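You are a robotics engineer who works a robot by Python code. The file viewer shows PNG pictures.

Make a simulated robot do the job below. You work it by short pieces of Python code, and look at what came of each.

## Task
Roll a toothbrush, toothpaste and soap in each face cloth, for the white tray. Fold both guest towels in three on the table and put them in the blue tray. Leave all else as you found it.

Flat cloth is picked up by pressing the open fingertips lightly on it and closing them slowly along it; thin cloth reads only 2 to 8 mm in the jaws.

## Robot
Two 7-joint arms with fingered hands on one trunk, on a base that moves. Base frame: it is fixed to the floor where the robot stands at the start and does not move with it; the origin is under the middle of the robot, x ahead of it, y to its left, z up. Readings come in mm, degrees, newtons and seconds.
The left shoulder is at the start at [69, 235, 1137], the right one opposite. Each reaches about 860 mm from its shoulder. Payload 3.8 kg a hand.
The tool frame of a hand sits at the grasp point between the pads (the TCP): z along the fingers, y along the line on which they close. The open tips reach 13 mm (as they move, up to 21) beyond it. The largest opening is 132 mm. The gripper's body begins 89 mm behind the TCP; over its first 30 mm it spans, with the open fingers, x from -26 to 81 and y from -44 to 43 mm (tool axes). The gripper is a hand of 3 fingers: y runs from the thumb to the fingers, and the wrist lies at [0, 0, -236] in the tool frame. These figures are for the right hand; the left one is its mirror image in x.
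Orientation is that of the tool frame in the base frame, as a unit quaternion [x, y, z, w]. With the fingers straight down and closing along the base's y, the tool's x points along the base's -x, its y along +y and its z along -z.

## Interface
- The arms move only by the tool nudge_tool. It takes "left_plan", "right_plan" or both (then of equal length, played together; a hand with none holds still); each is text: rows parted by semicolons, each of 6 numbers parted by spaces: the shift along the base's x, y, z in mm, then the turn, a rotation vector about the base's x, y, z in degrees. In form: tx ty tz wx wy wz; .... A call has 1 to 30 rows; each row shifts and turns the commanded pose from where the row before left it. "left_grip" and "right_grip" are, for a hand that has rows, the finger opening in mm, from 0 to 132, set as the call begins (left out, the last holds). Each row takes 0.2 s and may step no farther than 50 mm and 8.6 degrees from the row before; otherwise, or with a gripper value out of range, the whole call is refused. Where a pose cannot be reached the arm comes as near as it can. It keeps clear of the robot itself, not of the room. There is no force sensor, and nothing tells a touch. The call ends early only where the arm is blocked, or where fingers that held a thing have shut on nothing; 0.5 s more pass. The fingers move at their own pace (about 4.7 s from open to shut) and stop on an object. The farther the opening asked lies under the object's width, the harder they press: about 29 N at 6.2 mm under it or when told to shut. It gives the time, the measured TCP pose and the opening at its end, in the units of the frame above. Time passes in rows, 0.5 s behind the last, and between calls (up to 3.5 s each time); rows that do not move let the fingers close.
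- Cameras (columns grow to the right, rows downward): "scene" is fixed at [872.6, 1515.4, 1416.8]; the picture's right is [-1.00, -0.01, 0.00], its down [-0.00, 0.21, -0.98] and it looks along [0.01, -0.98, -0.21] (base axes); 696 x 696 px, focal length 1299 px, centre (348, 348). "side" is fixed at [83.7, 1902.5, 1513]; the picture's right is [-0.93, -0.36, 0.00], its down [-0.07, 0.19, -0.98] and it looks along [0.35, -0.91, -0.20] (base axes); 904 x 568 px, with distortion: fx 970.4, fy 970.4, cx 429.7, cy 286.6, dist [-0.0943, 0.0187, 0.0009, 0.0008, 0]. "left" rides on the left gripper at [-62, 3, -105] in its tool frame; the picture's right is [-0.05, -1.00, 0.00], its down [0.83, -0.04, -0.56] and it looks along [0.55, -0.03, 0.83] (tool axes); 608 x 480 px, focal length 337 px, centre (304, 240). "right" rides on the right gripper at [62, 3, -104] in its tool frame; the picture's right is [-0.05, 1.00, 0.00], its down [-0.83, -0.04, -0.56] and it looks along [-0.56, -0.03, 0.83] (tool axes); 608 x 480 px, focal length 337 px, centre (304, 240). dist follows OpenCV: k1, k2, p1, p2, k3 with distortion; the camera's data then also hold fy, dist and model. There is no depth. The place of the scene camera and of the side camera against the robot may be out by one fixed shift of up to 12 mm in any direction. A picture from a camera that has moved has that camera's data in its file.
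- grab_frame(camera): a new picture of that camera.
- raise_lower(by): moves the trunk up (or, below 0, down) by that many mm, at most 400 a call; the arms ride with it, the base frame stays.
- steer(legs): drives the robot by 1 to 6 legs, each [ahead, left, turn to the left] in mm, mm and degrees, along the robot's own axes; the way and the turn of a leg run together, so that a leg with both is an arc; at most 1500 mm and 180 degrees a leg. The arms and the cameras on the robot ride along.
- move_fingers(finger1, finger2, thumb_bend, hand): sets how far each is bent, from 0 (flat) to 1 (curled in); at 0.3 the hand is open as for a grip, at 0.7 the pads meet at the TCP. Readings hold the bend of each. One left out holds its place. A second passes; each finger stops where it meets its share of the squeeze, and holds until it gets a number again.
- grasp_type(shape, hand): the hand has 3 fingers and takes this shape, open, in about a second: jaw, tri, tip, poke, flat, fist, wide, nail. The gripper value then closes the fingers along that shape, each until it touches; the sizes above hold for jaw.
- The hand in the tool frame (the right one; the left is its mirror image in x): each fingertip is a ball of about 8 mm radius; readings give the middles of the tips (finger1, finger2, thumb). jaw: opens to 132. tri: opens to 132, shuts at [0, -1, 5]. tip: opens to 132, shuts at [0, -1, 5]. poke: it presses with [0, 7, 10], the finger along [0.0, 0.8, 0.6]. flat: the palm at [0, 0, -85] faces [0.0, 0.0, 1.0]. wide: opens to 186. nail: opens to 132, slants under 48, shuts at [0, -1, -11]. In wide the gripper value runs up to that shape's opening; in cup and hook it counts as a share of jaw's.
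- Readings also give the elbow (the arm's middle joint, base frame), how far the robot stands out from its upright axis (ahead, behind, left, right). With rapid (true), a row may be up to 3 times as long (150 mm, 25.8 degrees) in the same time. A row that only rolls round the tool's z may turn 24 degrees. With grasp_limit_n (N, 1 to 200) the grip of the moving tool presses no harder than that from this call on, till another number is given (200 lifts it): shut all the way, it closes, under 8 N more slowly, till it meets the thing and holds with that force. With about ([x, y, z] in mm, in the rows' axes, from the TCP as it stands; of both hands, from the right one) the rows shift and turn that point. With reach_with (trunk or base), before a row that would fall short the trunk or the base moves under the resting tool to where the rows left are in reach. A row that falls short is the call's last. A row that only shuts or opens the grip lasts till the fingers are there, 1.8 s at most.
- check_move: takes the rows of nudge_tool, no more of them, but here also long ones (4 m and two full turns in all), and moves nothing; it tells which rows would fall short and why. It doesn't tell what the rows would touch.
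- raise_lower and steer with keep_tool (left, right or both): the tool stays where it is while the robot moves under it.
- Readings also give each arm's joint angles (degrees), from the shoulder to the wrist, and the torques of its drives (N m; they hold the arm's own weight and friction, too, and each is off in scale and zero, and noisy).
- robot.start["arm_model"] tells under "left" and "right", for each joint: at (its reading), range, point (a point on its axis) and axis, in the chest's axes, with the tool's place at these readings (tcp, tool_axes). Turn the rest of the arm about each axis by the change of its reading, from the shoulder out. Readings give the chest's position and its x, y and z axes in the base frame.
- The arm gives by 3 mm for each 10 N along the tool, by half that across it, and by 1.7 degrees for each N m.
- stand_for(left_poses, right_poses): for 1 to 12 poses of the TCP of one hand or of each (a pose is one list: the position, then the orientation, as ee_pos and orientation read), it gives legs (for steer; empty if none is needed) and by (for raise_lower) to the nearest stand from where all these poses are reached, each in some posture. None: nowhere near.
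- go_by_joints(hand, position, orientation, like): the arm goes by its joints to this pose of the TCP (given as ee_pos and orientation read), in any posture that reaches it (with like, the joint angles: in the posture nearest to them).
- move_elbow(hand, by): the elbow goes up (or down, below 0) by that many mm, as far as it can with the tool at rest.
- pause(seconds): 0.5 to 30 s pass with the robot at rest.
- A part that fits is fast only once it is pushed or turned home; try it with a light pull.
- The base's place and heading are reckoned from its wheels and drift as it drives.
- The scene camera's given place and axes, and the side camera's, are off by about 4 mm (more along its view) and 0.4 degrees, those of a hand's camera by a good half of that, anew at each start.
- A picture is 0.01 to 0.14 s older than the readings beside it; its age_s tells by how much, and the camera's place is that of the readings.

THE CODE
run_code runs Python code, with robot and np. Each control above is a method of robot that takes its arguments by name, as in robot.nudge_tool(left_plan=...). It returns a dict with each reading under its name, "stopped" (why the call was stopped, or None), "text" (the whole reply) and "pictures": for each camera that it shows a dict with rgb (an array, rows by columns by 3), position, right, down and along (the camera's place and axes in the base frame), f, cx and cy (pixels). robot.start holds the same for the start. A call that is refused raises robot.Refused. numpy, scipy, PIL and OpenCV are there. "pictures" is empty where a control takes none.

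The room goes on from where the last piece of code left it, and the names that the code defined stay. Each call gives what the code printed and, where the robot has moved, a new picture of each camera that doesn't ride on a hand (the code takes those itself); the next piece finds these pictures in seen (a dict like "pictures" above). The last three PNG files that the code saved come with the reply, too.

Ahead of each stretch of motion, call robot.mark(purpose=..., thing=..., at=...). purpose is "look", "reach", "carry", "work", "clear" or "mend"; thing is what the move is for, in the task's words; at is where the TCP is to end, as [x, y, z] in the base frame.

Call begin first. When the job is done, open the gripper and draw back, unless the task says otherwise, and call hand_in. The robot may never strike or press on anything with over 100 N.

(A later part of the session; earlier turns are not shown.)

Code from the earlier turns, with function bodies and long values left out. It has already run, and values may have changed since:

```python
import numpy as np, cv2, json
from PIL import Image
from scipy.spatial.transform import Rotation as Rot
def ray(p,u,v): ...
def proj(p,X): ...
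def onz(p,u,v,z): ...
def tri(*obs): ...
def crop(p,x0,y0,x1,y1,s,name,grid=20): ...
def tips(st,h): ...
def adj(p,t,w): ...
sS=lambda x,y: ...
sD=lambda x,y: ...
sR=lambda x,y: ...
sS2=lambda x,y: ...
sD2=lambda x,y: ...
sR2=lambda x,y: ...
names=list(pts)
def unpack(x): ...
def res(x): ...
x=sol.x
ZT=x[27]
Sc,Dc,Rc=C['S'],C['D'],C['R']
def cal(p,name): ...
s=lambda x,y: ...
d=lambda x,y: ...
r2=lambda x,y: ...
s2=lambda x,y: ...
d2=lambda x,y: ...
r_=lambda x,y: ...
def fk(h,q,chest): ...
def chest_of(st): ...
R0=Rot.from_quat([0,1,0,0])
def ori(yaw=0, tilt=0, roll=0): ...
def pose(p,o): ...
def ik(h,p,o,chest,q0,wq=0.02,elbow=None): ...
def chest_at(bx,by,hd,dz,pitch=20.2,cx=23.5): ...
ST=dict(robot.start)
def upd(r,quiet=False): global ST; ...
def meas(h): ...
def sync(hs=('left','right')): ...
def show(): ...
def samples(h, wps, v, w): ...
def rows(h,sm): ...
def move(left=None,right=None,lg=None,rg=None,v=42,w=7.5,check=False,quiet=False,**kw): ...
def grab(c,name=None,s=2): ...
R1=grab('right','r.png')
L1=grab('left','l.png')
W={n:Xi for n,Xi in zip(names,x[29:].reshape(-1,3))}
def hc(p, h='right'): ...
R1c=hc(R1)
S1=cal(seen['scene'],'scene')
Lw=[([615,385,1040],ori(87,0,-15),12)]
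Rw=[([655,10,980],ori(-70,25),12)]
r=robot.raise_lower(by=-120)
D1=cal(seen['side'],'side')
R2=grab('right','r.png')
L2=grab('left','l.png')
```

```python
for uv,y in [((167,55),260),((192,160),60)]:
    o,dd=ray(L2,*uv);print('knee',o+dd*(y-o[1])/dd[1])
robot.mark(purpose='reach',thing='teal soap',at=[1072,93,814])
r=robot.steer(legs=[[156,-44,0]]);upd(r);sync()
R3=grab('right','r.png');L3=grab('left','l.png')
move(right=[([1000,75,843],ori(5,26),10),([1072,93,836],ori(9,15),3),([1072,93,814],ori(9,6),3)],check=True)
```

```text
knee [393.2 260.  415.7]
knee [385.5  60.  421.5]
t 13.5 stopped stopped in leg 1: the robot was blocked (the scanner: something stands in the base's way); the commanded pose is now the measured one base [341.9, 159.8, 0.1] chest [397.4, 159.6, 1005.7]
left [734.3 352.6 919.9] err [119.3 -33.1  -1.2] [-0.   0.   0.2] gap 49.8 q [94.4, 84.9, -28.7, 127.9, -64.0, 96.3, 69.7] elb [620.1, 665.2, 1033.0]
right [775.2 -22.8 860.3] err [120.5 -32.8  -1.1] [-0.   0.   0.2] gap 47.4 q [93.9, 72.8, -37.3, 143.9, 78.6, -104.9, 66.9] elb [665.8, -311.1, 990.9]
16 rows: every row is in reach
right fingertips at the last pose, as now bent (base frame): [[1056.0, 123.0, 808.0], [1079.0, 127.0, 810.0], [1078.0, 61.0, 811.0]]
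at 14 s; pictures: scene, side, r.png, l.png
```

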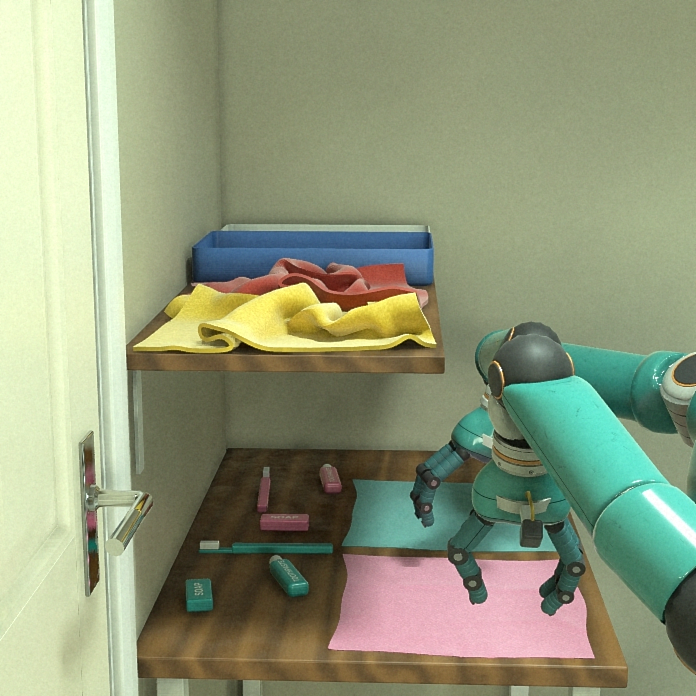

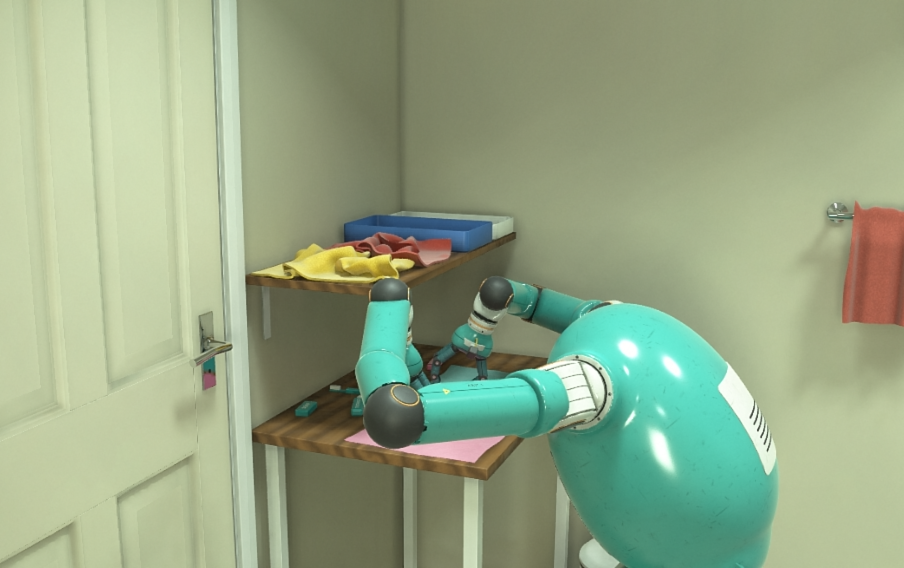

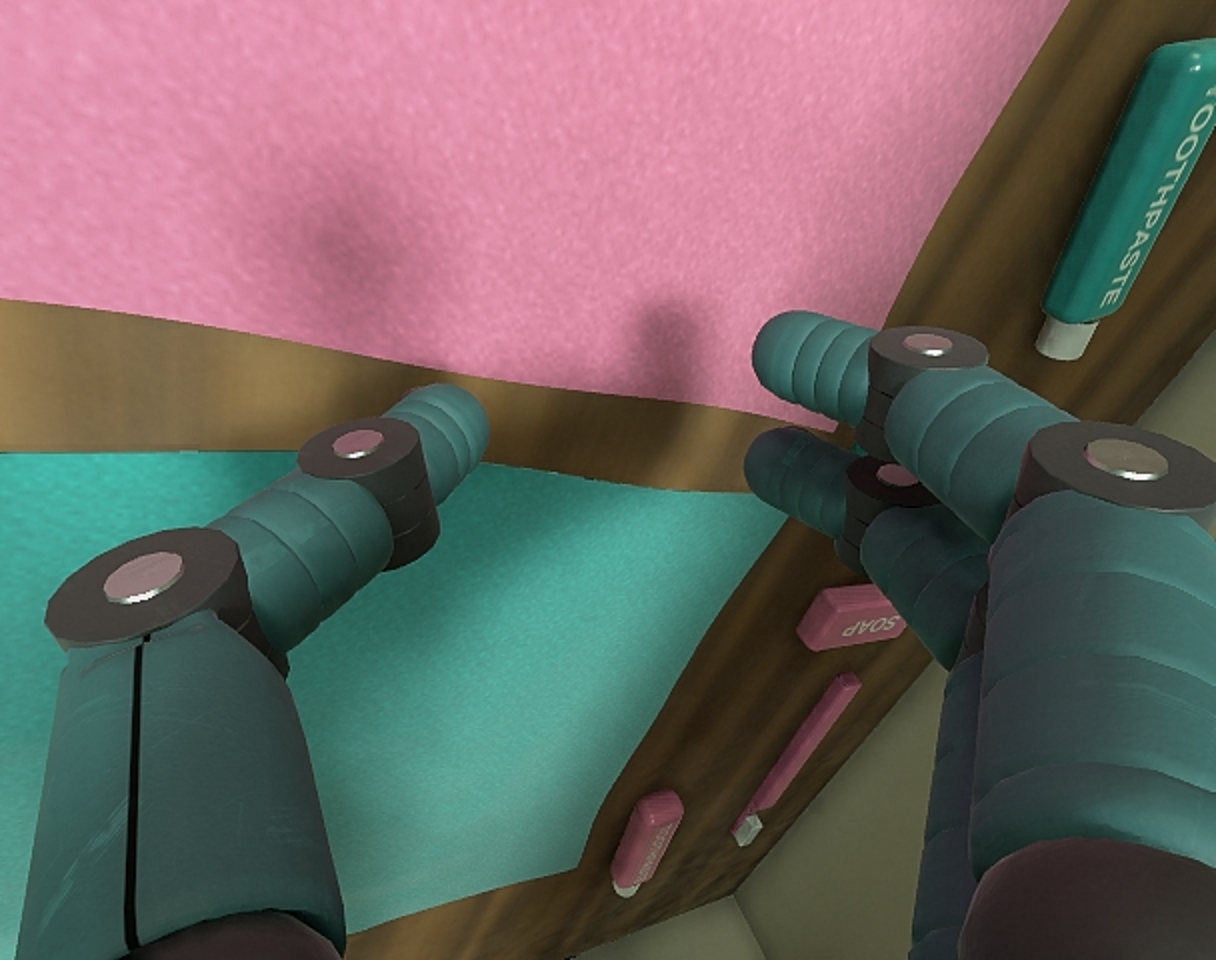

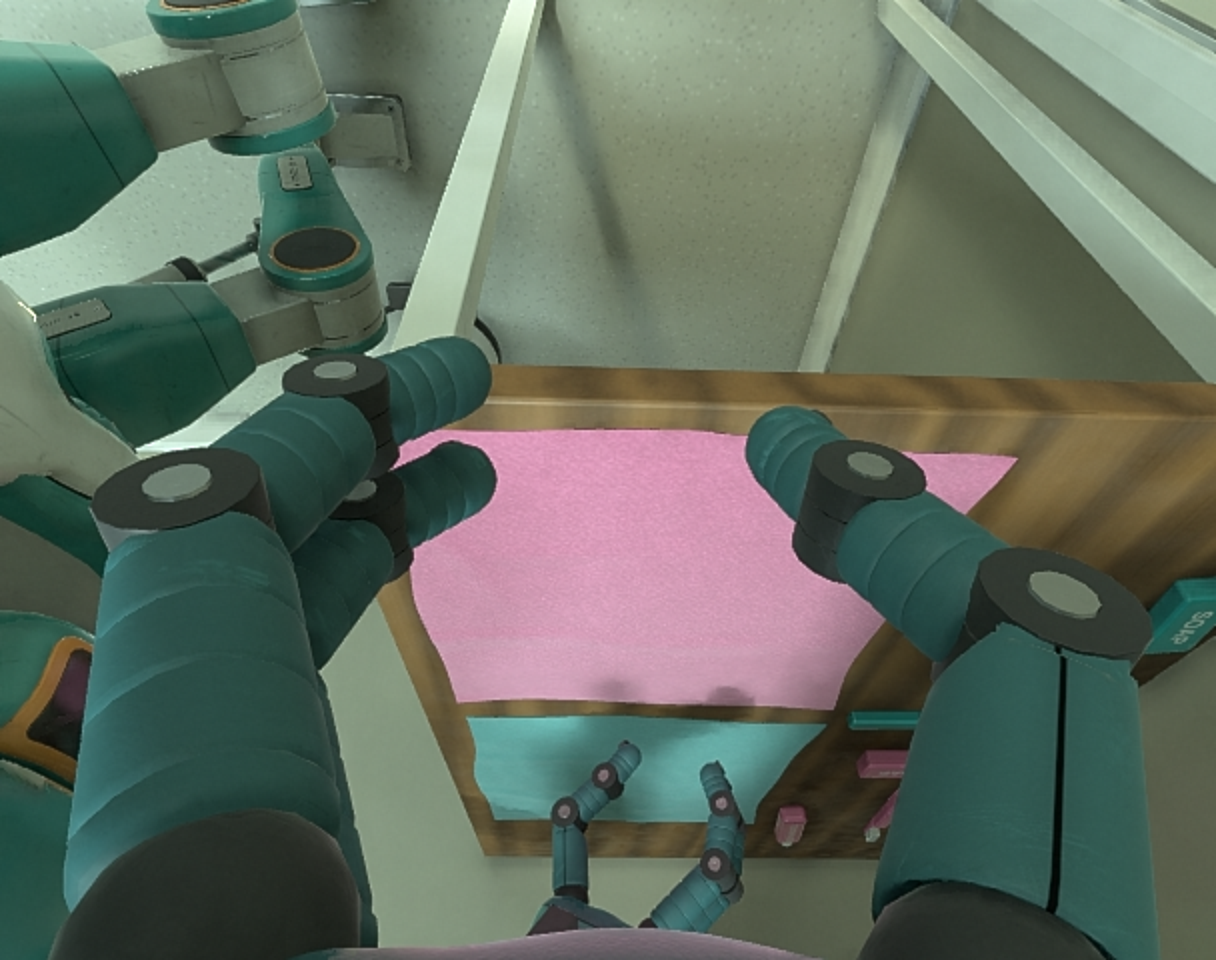

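```python
def intool(p,h,u,v,xt):
    o,dd=ray(p,u,v);pp,oo=meas(h);o=oo.inv().apply(o-pp);dd=oo.inv().apply(dd);return o+dd*(xt-o[0])/dd[0]
R3c=hc(R3)
print('finger joints',intool(R3c,'right',1127/2,458/2,22),intool(R3c,'right',929/2,344/2,21),'thumb',intool(R3c,'right',143/2,577/2,10),intool(R3c,'right',358/2,443/2,9))
print('back edge',onz(Rc,230+1700/7,280+490/7,ZT),onz(Rc,230+100/7,280+512/7,ZT))
print('tFR',onz(R3c,580/2,868/2,799.2)-W['tFR'],'pFR',onz(R3c,835/2,431/2,799.2)-W['pFR'],'pFL',onz(L3,1017/2,458/2,799.2)-W['pFL'],'pFR',onz(L3,833/2,710/2,799.2)-W['pFR'])
print('paste cap',onz(R3c,1060/2,352/2,812),'tail',onz(R3c,1190/2,45/2,809))
ch=chest_of(ST)
for nm,p,o in [('tsoap',[1072,93,813],ori(9,6)),('tsoap side',[1072,93,813],ori(-81,5)),('tpaste',[970,42,813],ori(-69)),('tbrush',[970,-63,813],ori(0)),('psoap',[987,-157,813],ori(0)),('pbrush',[1027,-265,813],ori(-86)),('ppaste',[931,-343,813],ori(-82)),('tplace',[710,-265,815],ori(-93)),('pplace',[700,125,815],ori(-93))]:
    print(nm,*ik('right',np.array(p),o,ch,ST['right_joint angles']))
    move(right=[(p,o)],check=True)
```

```text
finger joints [ 22.   54.2 -46.8] [ 21.   47.2 -13.5] thumb [ 10.  -55.2 -45.8] [  9.  -39.5 -14.4]
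back edge [1123.7  179.1  797.7] [1109.5 -440.8  797.7]
tFR [ 12.  -21.    0.1] pFR [ 6.3 -0.7  0. ] pFL [-1.1 -0.2 -0.1] pFR [-1.4  1.1  0. ]
paste cap [992.6 -10.8 812. ] tail [953.3  81.2 809. ]
tsoap [125.1  16.9 -57.4  11.8  70.4 -89.2 -77.8] 2.6291000384330294 [ 757.    10.3 1029.9]
11 rows: right hand would fall short: row 11 (row 11: the arm is stretched; short by 3.0 mm and 1.0 degrees; the last pose is in reach with the trunk moved by -50.0 mm; with reach_with the robot looks for a place from which the rows are in reach)
right fingertips at the last pose, as now bent (base frame): [[1056.0, 123.0, 806.0], [1079.0, 126.0, 809.0], [1078.0, 60.0, 810.0]]
tsoap side [125.4  16.9 -59.4  11.2  72.6 -89.5  11.9] 5.716629530083017 [ 756.7   11.2 1030.5]
8 rows: right hand would fall short: row 8 (row 8: the arm is stretched; short by 6.0 mm and 0.0 degrees; the last pose is in reach with the trunk moved by -100.0 mm; with reach_with the robot looks for a place from which the rows are in reach)
right fingertips at the last pose, as now bent (base frame): [[1102.0, 110.0, 811.0], [1106.0, 86.0, 811.0], [1040.0, 88.0, 806.0]]
tpaste [ 108.1   42.6  -50.9   70.6   76.4 -105.6   27.4] 0.020669255568123164 [ 756.8 -154.6  976. ]
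6 rows: every row is in reach
right fingertips at the last pose, as now bent (base frame): [[996.0, 65.0, 808.0], [1004.0, 42.0, 808.0], [939.0, 30.0, 809.0]]
tbrush [ 103.8   55.9  -50.1   75.    80.1 -104.1  -50. ] 0.02627375111119882 [ 729.3 -227.   981.5]
10 rows: every row is in reach
right fingertips at the last pose, as now bent (base frame): [[958.0, -31.0, 808.0], [982.0, -31.0, 808.0], [970.0, -96.0, 809.0]]
psoap [ 102.1   62.   -48.8   66.5   79.5 -102.8  -64.3] 0.032404847036191294 [ 711.7 -257.   988.5]
10 rows: every row is in reach
right fingertips at the last pose, as now bent (base frame): [[975.0, -125.0, 808.0], [999.0, -125.0, 808.0], [987.0, -190.0, 809.0]]
pbrush [109.8  56.3 -49.4  30.2  71.2 -99.3  -7.2] 0.09094005926791976 [ 733.6 -220.8 1010.7]
9 rows: every row is in reach
right fingertips at the last pose, as now bent (base frame): [[1058.0, -251.0, 808.0], [1060.0, -275.0, 808.0], [994.0, -267.0, 809.0]]
ppaste [  89.1   79.5  -39.8   63.4   82.3 -101.    -3.7] 0.02393368767349133 [ 636.7 -335.9  996.6]
9 rows: every row is in reach
right fingertips at the last pose, as now bent (base frame): [[961.0, -327.0, 808.0], [964.0, -350.0, 808.0], [898.0, -348.0, 809.0]]
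tplace [ 91.4 123.6 -65.9 126.9 106.8 -74.3  31.2] 0.014544830456318077 [ 442.1 -376.8 1123.6]
7 rows: every row is in reach
right fingertips at the last pose, as now bent (base frame): [[742.0, -255.0, 810.0], [741.0, -279.0, 810.0], [677.0, -263.0, 811.0]]
pplace [ 103.8   40.6  -52.   127.4   90.7 -110.1  110.1] 0.008222534579773726 [ 753.9 -150.8  948.8]
5 rows: every row is in reach
right fingertips at the last pose, as now bent (base frame): [[733.0, 136.0, 810.0], [731.0, 112.0, 810.0], [667.0, 127.0, 811.0]]
at 14 s; pictures: scene, side
```

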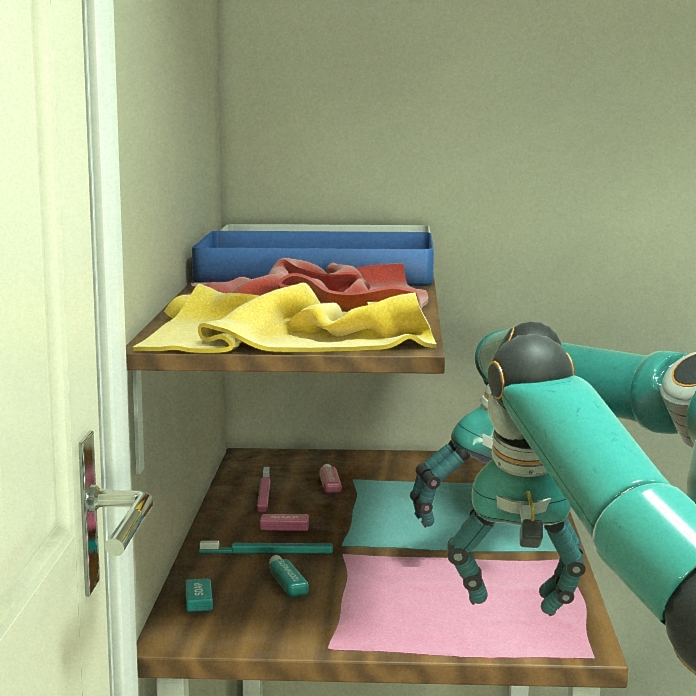

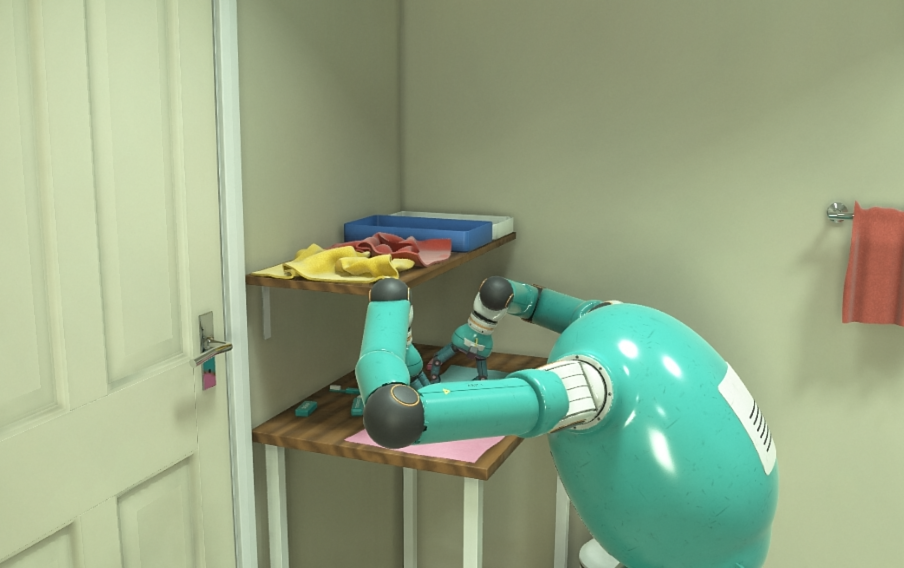

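```python
robot.mark(purpose='reach',thing='teal soap',at=[1072,93,813])
move(right=[([880,20,846],ori(-25,27),6),([1000,75,841],ori(9,23),6)],rg=82)
print(ST['right_fingertips'])
R4=grab('right','r.png')
```

```text
t 16.4 stopped None base [341.9, 159.8, 0.1] chest [396.9, 159.4, 1006.6]
left [734.3 352.5 919.9] err [ 0.  -0.1  0. ] [0. 0. 0.] gap 49.8 q [94.3, 84.9, -28.8, 127.9, -64.1, 96.2, 69.7] elb [618.9, 665.2, 1034.2]
right [1000.1   75.   841.3] err [0.1 0.  0.3] [0.  0.1 0.1] gap 80.1 q [112.8, 48.2, -61.7, 87.3, 67.7, -89.7, -37.2] elb [752.1, -175.1, 1006.1]
[[12.0, 49.1, 5.1], [-11.9, 48.9, 4.8], [-0.3, -49.8, 4.2]]
at 16 s; pictures: scene, side, r.png
```

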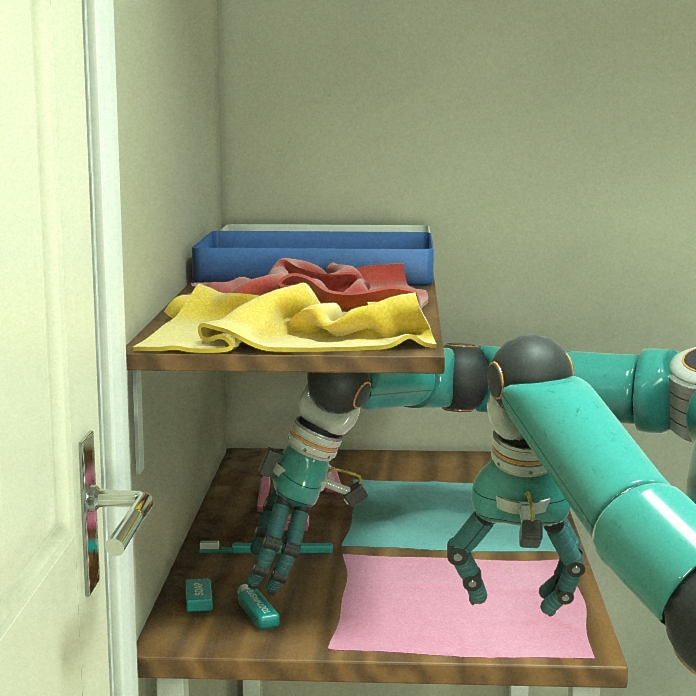

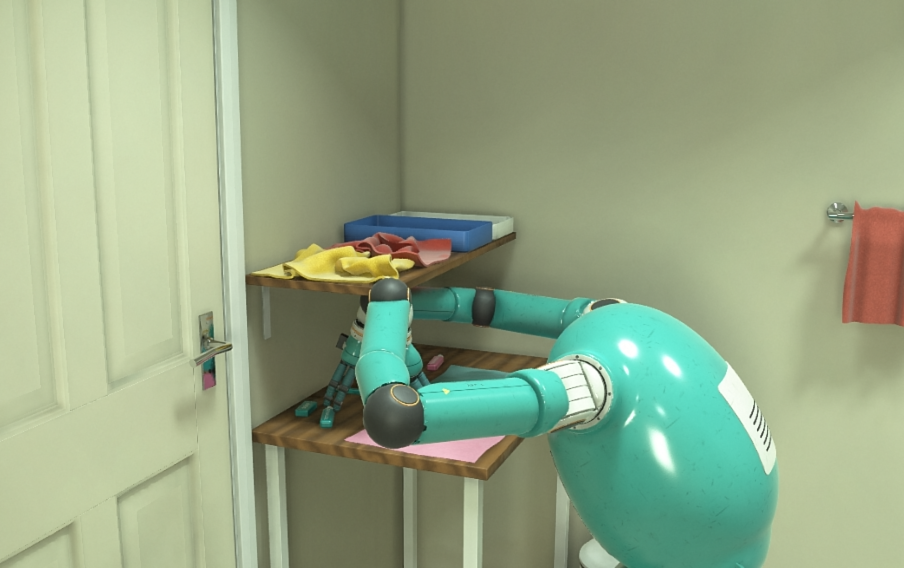

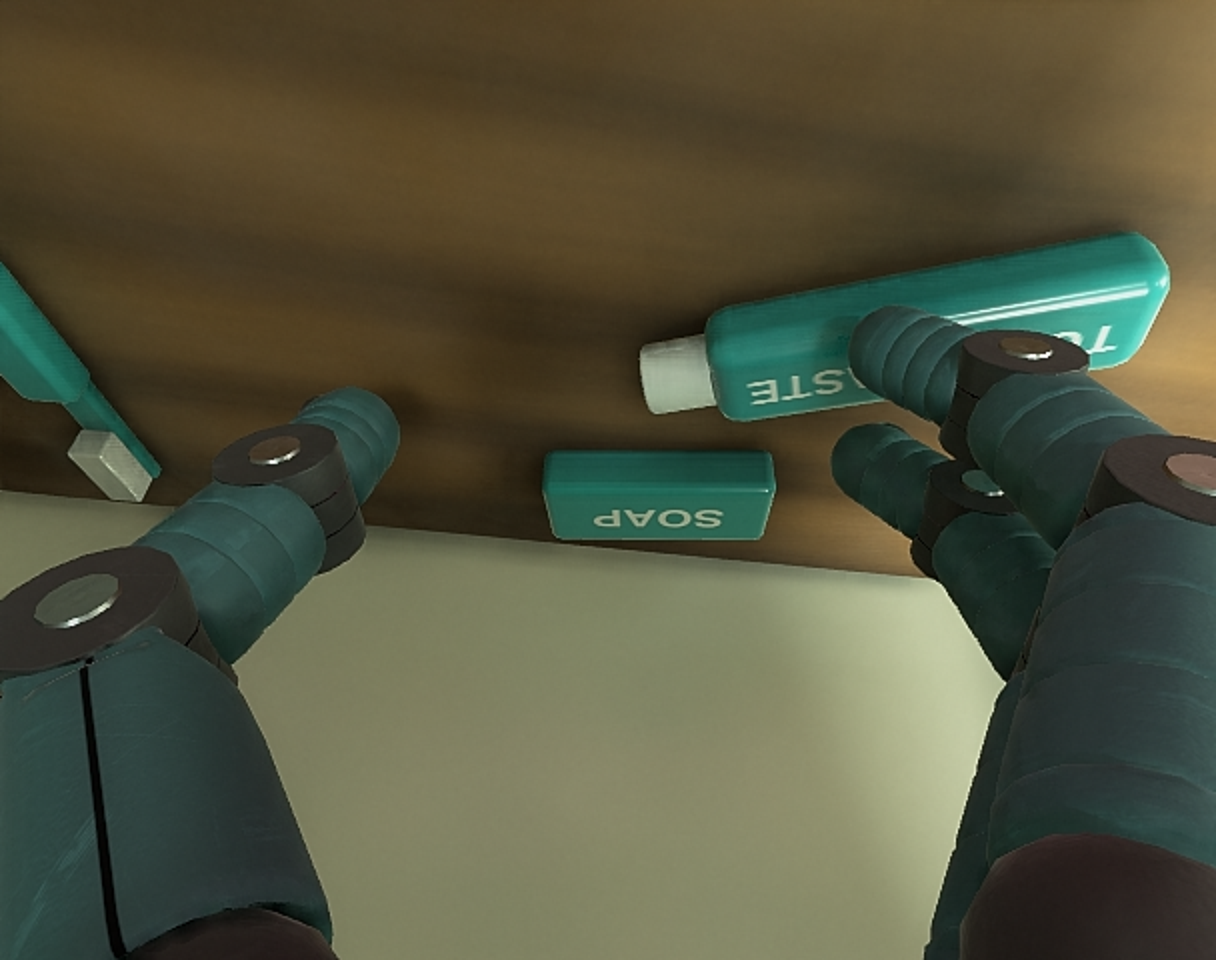

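```python
S4=cal(seen['scene'],'scene');D4=cal(seen['side'],'side')
T=tips(ST,'right');print(T,proj(S4,T),proj(D4,T),proj(R4,T)*2,proj(hc(R4),T)*2,sep='\n')
crop(S4,180,540,310,640,10,'a.png',10);crop(D4,290,380,360,440,12,'b.png',10)
for z in (812.5,816,820):
    a=onz(R4,545/2,490/2,z);b=onz(R4,774/2,490/2,z);c=onz(R4,555/2,540/2,z);e=onz(R4,763/2,540/2,z);print(z,a,b,c,e,np.linalg.norm(a-b),(a+b+c+e)/4)
print(onz(R4,550/2,451/2,797.7),onz(R4,770/2,451/2,797.7))
```

```text
[[ 984.   121.6  829. ]
 [1005.6  125.2  838.5]
 [1009.3   25.9  840.5]]
[[273.  586. ]
 [253.8 579.4]
 [257.7 546.6]]
[[336.8 407.3]
 [326.9 402.4]
 [345.4 388.2]]
[[880.9 356.2]
 [859.2 470.6]
 [344.4 444.2]]
[[885.3 350.2]
 [862.7 465.9]
 [344.  437.9]]
812.5 [1063.9   62.6  812.5] [1053.7  125.7  812.5] [1093.3   66.5  812.5] [1082.2  131.1  812.5] 63.91113443797249 [1073.3   96.5  812.5]
816 [1058.4   62.8  816. ] [1048.5  123.8  816. ] [1086.7   66.6  816. ] [1076.   128.9  816. ] 61.72239695722003 [1067.4   95.5  816. ]
820 [1052.   63.  820.] [1042.6  121.5  820. ] [1079.2   66.6  820. ] [1068.9  126.5  820. ] 59.220982693502904 [1060.7   94.4  820. ]
[1065.5   62.8  797.7] [1055.7  126.6  797.7]
at 16 s; pictures: a.png, b.png
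```

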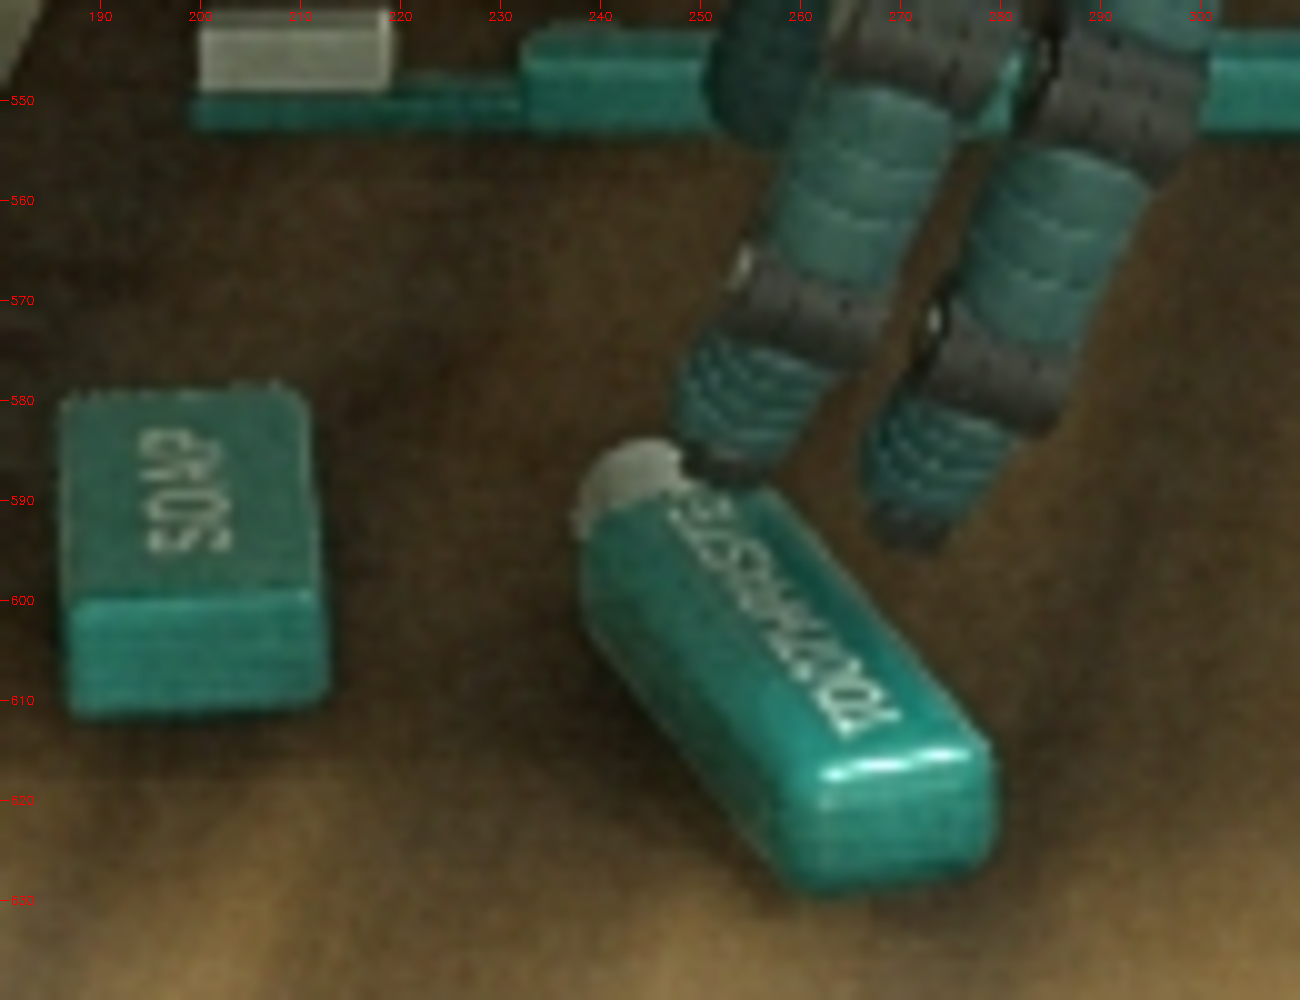

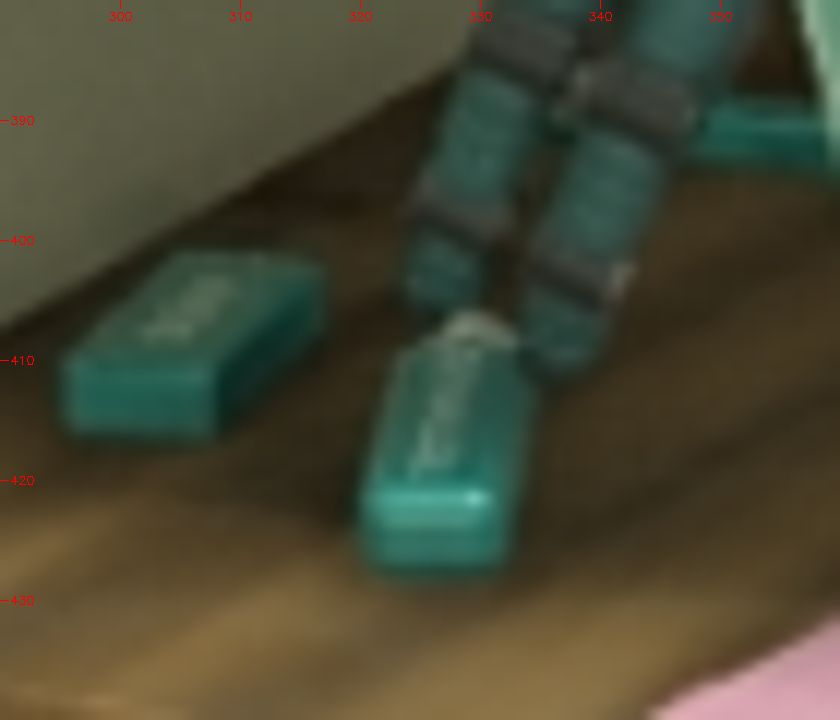

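```python
def ori2(yaw=0,tilt=0,side=0):
    # tilt about the closing axis (wrist toward the camera side for +), side: about the tool's x
    return Rot.from_euler('z',yaw,degrees=True)*Rot.from_euler('y',-tilt,degrees=True)*Rot.from_euler('x',side,degrees=True)*R0
def lowest(h,wps,gap,v=42,w=7.5):
    out=[]
    for p,o in samples(h,wps,v,w):
        tp=p+o.apply([[12,gap/2+8,5],[-12,gap/2+8,5],[0,-gap/2-8,5]]);i=tp[:,2].argmin();wr=p+o.apply([0,0,-236])
        out.append(np.concatenate([tp[i]-[0,0,8],wr+[0,0,37]]))
    return np.array(out)
wp=[([997,76,849],ori2(9.4,27),2),([1045,90,848],ori2(9.4,25),3),([1073,96.3,834],ori2(9.4,14),3),([1073,96.3,815],ori2(9.4,7.5),4)]
print(lowest('right',wp,82));r=move(right=wp,check=True)
if 'every row' in r['text']:
    move(right=wp);R5=grab('right','r.png');S5=cal(grab('scene'),'scene');crop(S5,160,540,290,640,8,'a.png',10);print(proj(S5,tips(ST,'right')),ST['right_fingertips'])
```

```text
[[ 982.4  122.3  825.9  899.4   66.7 1096. ]
 [ 980.7  123.   831.1  891.3   58.5 1096.3]
 [ 996.6  127.6  830.9  909.7   63.6 1097.2]
 [1012.5  132.3  830.6  928.2   68.6 1098. ]
 [1028.4  136.9  830.4  946.6   73.7 1098.9]
 [1037.1  138.9  826.3  969.6   78.1 1100.2]
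 [1045.9  140.9  822.3  993.    82.5 1100.5]
 [1054.7  142.9  818.2 1016.7   87.  1100. ]
 [1054.5  142.9  813.8 1023.1   88.  1096.8]
 [1054.3  142.9  809.3 1029.6   89.1 1093.4]
 [1054.1  142.8  804.9 1036.1   90.2 1089.8]
 [1053.9  142.8  800.5 1042.6   91.3 1086. ]]
12 rows: every row is in reach
right fingertips at the last pose, as now bent (base frame): [[1054.0, 143.0, 808.0], [1077.0, 147.0, 811.0], [1082.0, 47.0, 811.0]]
t 19.3 stopped None base [341.9, 159.8, 0.1] chest [396.9, 159.2, 1006.6]
left [734.3 352.3 920. ] err [ 0.  -0.3  0.1] [0. 0. 0.] gap 49.8 q [94.3, 84.9, -28.8, 127.9, -64.1, 96.2, 69.7] elb [618.9, 665.2, 1034.2]
right [1072.6   96.5  815.5] err [-0.4  0.2  0.5] [-0.1  0.1  0.1] gap 80.2 q [124.1, 19.8, -61.0, 18.2, 74.6, -88.6, -74.9] elb [761.0, -6.1, 1027.2]
[[211.1 609.6]
 [190.1 608.1]
 [197.  575.5]] [[12.0, 49.1, 5.1], [-11.9, 48.9, 4.8], [-0.3, -49.8, 4.2]]
at 19 s; pictures: scene, side, r.png, a.png
```

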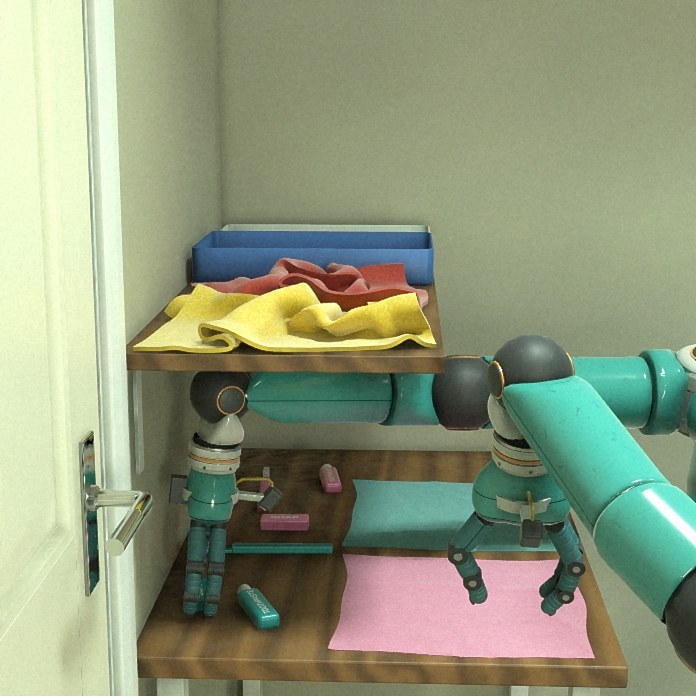

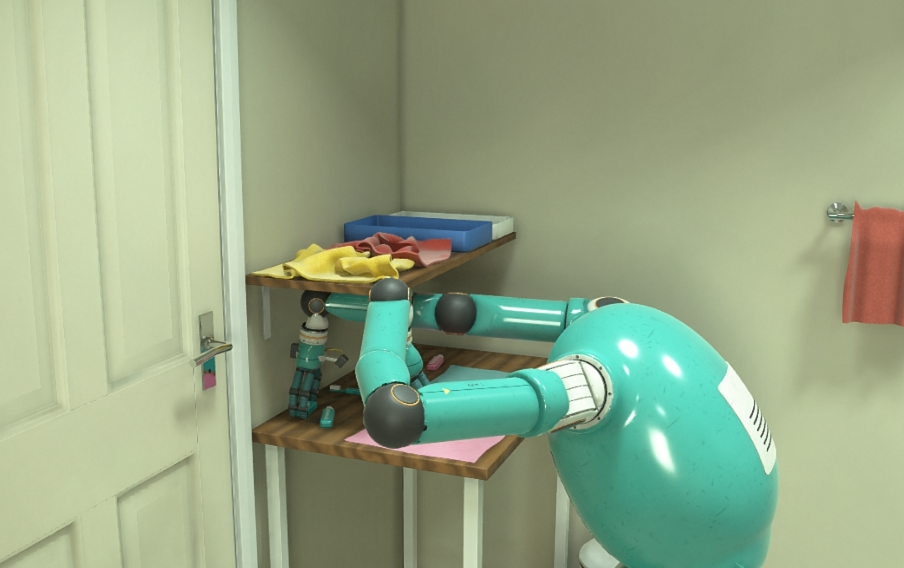

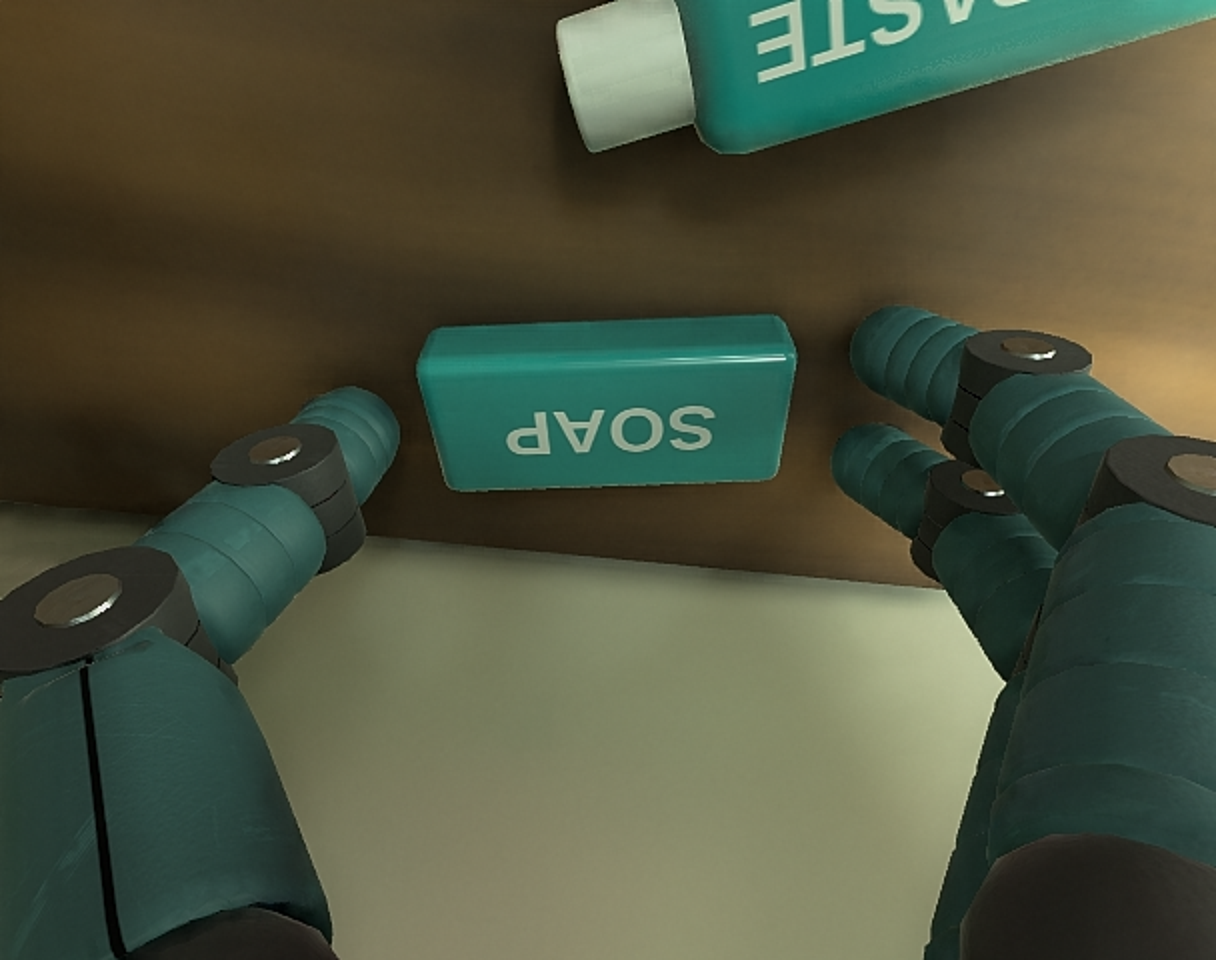

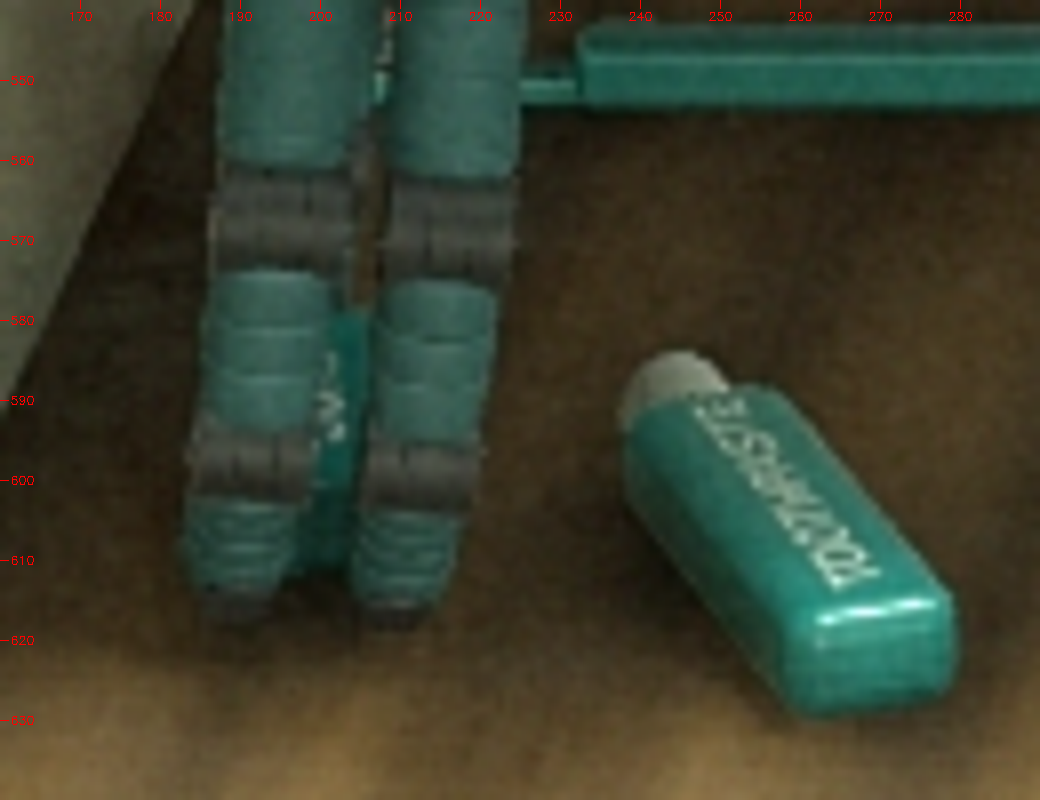

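```python
def totool(p,pos,quat):
    o=Rot.from_quat(quat).inv();q=dict(p);q['position']=o.apply(np.array(p['position'])-pos)
    for k in ['right','down','along']:q[k]=o.apply(p[k])
    return q
RT=totool(R5,np.array(ST['right_ee_pos']),ST['right_orientation']);print({k:np.round(RT[k],3).tolist() for k in ['position','right','down','along']})
def sphere_outline(cam,c,r,n=80):
    v=c-cam['position'];dn=np.linalg.norm(v);v/=dn;a=np.cross(v,[0,1,0.1]);a/=np.linalg.norm(a);b=np.cross(v,a)
    t=np.linspace(0,2*np.pi,n);rr=r*np.sqrt(1-(r/dn)**2);cc=c-v*r*r/dn
    return proj(cam,cc+rr*(np.outer(np.cos(t),a)+np.outer(np.sin(t),b)))
sets=[(R1,np.array([[12.5,73.8,4.4],[-11.9,73.6,4.9],[0.6,-74.5,4.8]])),(R5,np.array([[12.0,49.1,5.1],[-11.9,48.9,4.8],[-0.3,-49.8,4.2]])),(R2,np.array([[11.5,32.2,5.8],[-12.7,31.8,4.6],[0.7,-32.5,4.1]]))]
def overlay(cam,sets,name,r=7.5):
    rowsi=[]
    for p,tp in sets:
        row=[]
        for c in tp:
            u,v=proj(cam,c).astype(int);x0,y0=u-38,v-38
            a=cv2.resize(p['rgb'][y0:y0+76,x0:x0+76],None,fx=6,fy=6,interpolation=cv2.INTER_CUBIC);a=(255*(a/255.)**0.6).astype(np.uint8)
            for q in sphere_outline(cam,c.copy(),r): cv2.circle(a,(int((q[0]-x0)*6),int((q[1]-y0)*6)),1,(255,0,0),-1)
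            row.append(a)
        rowsi.append(np.hstack(row))
    Image.fromarray(np.vstack(rowsi)).save(name)
overlay(RT,sets,'a.png')
```

```text
{'position': [62.805, 3.461, -105.927], 'right': [-0.052, 0.999, -0.001], 'down': [-0.83, -0.044, -0.556], 'along': [-0.555, -0.028, 0.831]}
at 19 s; pictures: a.png
```

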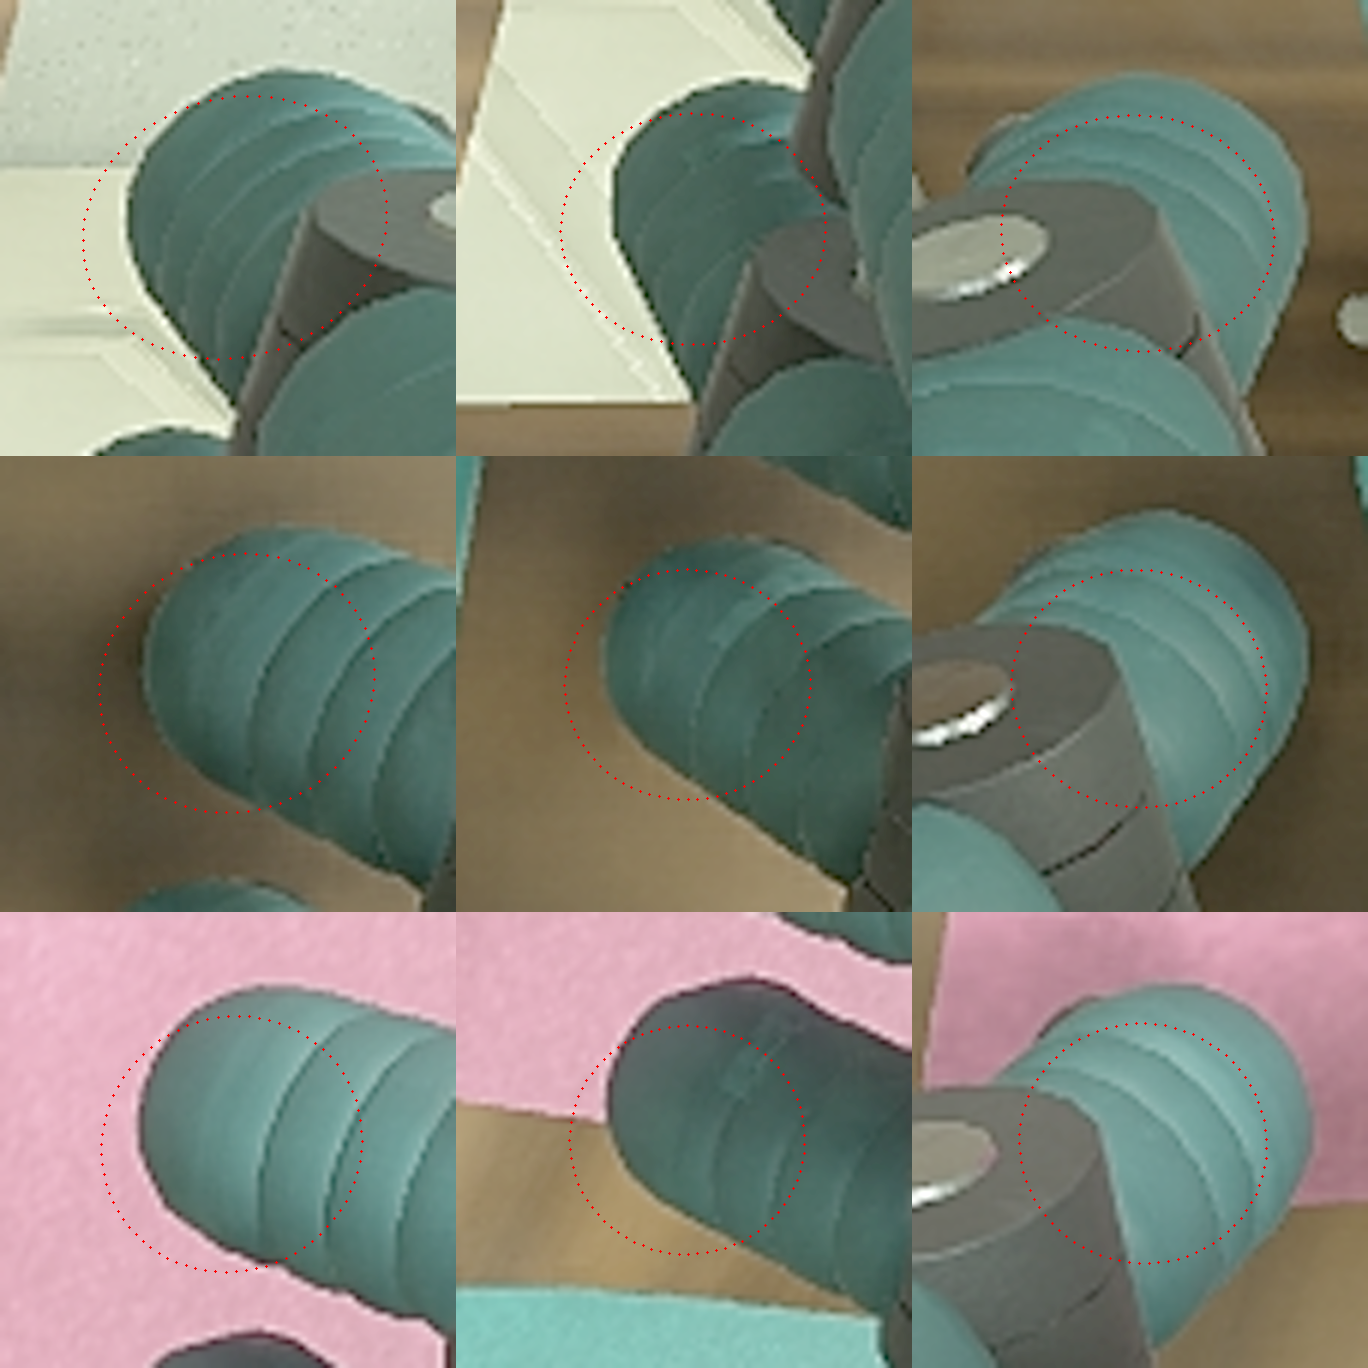

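```python
HOFF={'right':np.array([-2.3,1.9,1.5]),'left':np.zeros(3)}
def hc(p,h='right'):
    q=dict(p);a=HOFF[h];q['position']=np.array(p['position'])+a[0]*np.array(p['right'])+a[1]*np.array(p['down'])+a[2]*np.array(p['along']);return q
def hg(h='right',name=None,s=2): return hc(grab(h,name,s),h)
R4c,R5c=hc(R4),hc(R5)
overlay(hc(RT),sets,'a.png',8)
for a,b in [((556,539),(453,491)),((761,539),(774,480)),((768,488),(787,358)),((594,521),(508,445)),((722,520),(714,432))]:
    print(tri((R4c,a[0]/2,a[1]/2),(R5c,b[0]/2,b[1]/2)))
print('bottom',tri((R4c,553/2,451/2),(R5c,438/2,328/2)),tri((R4c,767/2,451/2),(R5c,776/2,315/2)))
R3c=hc(R3);R2c=hc(R2);R1c=hc(R1)
print('tFR',tri((R3c,290,434),(R1c,152,217.5)),tri((R2c,717/2,841/2),(R1c,152,217.5)),'pFR',tri((R3c,835/2,431/2),(R1c,611/2,215)))
```

```text
(array([1090.6,   65.5,  815.4]), [array([ 1.2, -0.4]), array([-2. ,  0.6])])
(array([1080.6,  127.3,  815.4]), [array([0.4, 0.1]), array([-0.6, -0.1])])
(array([1055.2,  122.3,  813.7]), [array([1.1, 0.3]), array([-1.8, -0.1])])
(array([1078. ,   76.1,  815.3]), [array([ 0.9, -0.2]), array([-1.5,  0.3])])
(array([1070.1,  112.8,  816.1]), [array([0.9, 0.1]), array([-1.4, -0. ])])
bottom (array([1062.7,   62.1,  802.1]), [array([ 0.5, -0.1]), array([-0.8,  0.2])]) (array([1053. ,  122.2,  802.6]), [array([0.7, 0.2]), array([-1.2, -0. ])])
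tFR (array([ 893.1, -366.4,  805.3]), [array([-2.8,  0.3]), array([0.7, 1.5])]) (array([ 889.7, -363.9,  808.8]), [array([-1.4,  0.6]), array([0.7, 0.8])]) pFR (array([903.5, -57.6, 803.3]), [array([-2.6,  1.2]), array([0.7, 0.6])])
at 19 s; pictures: a.png
```

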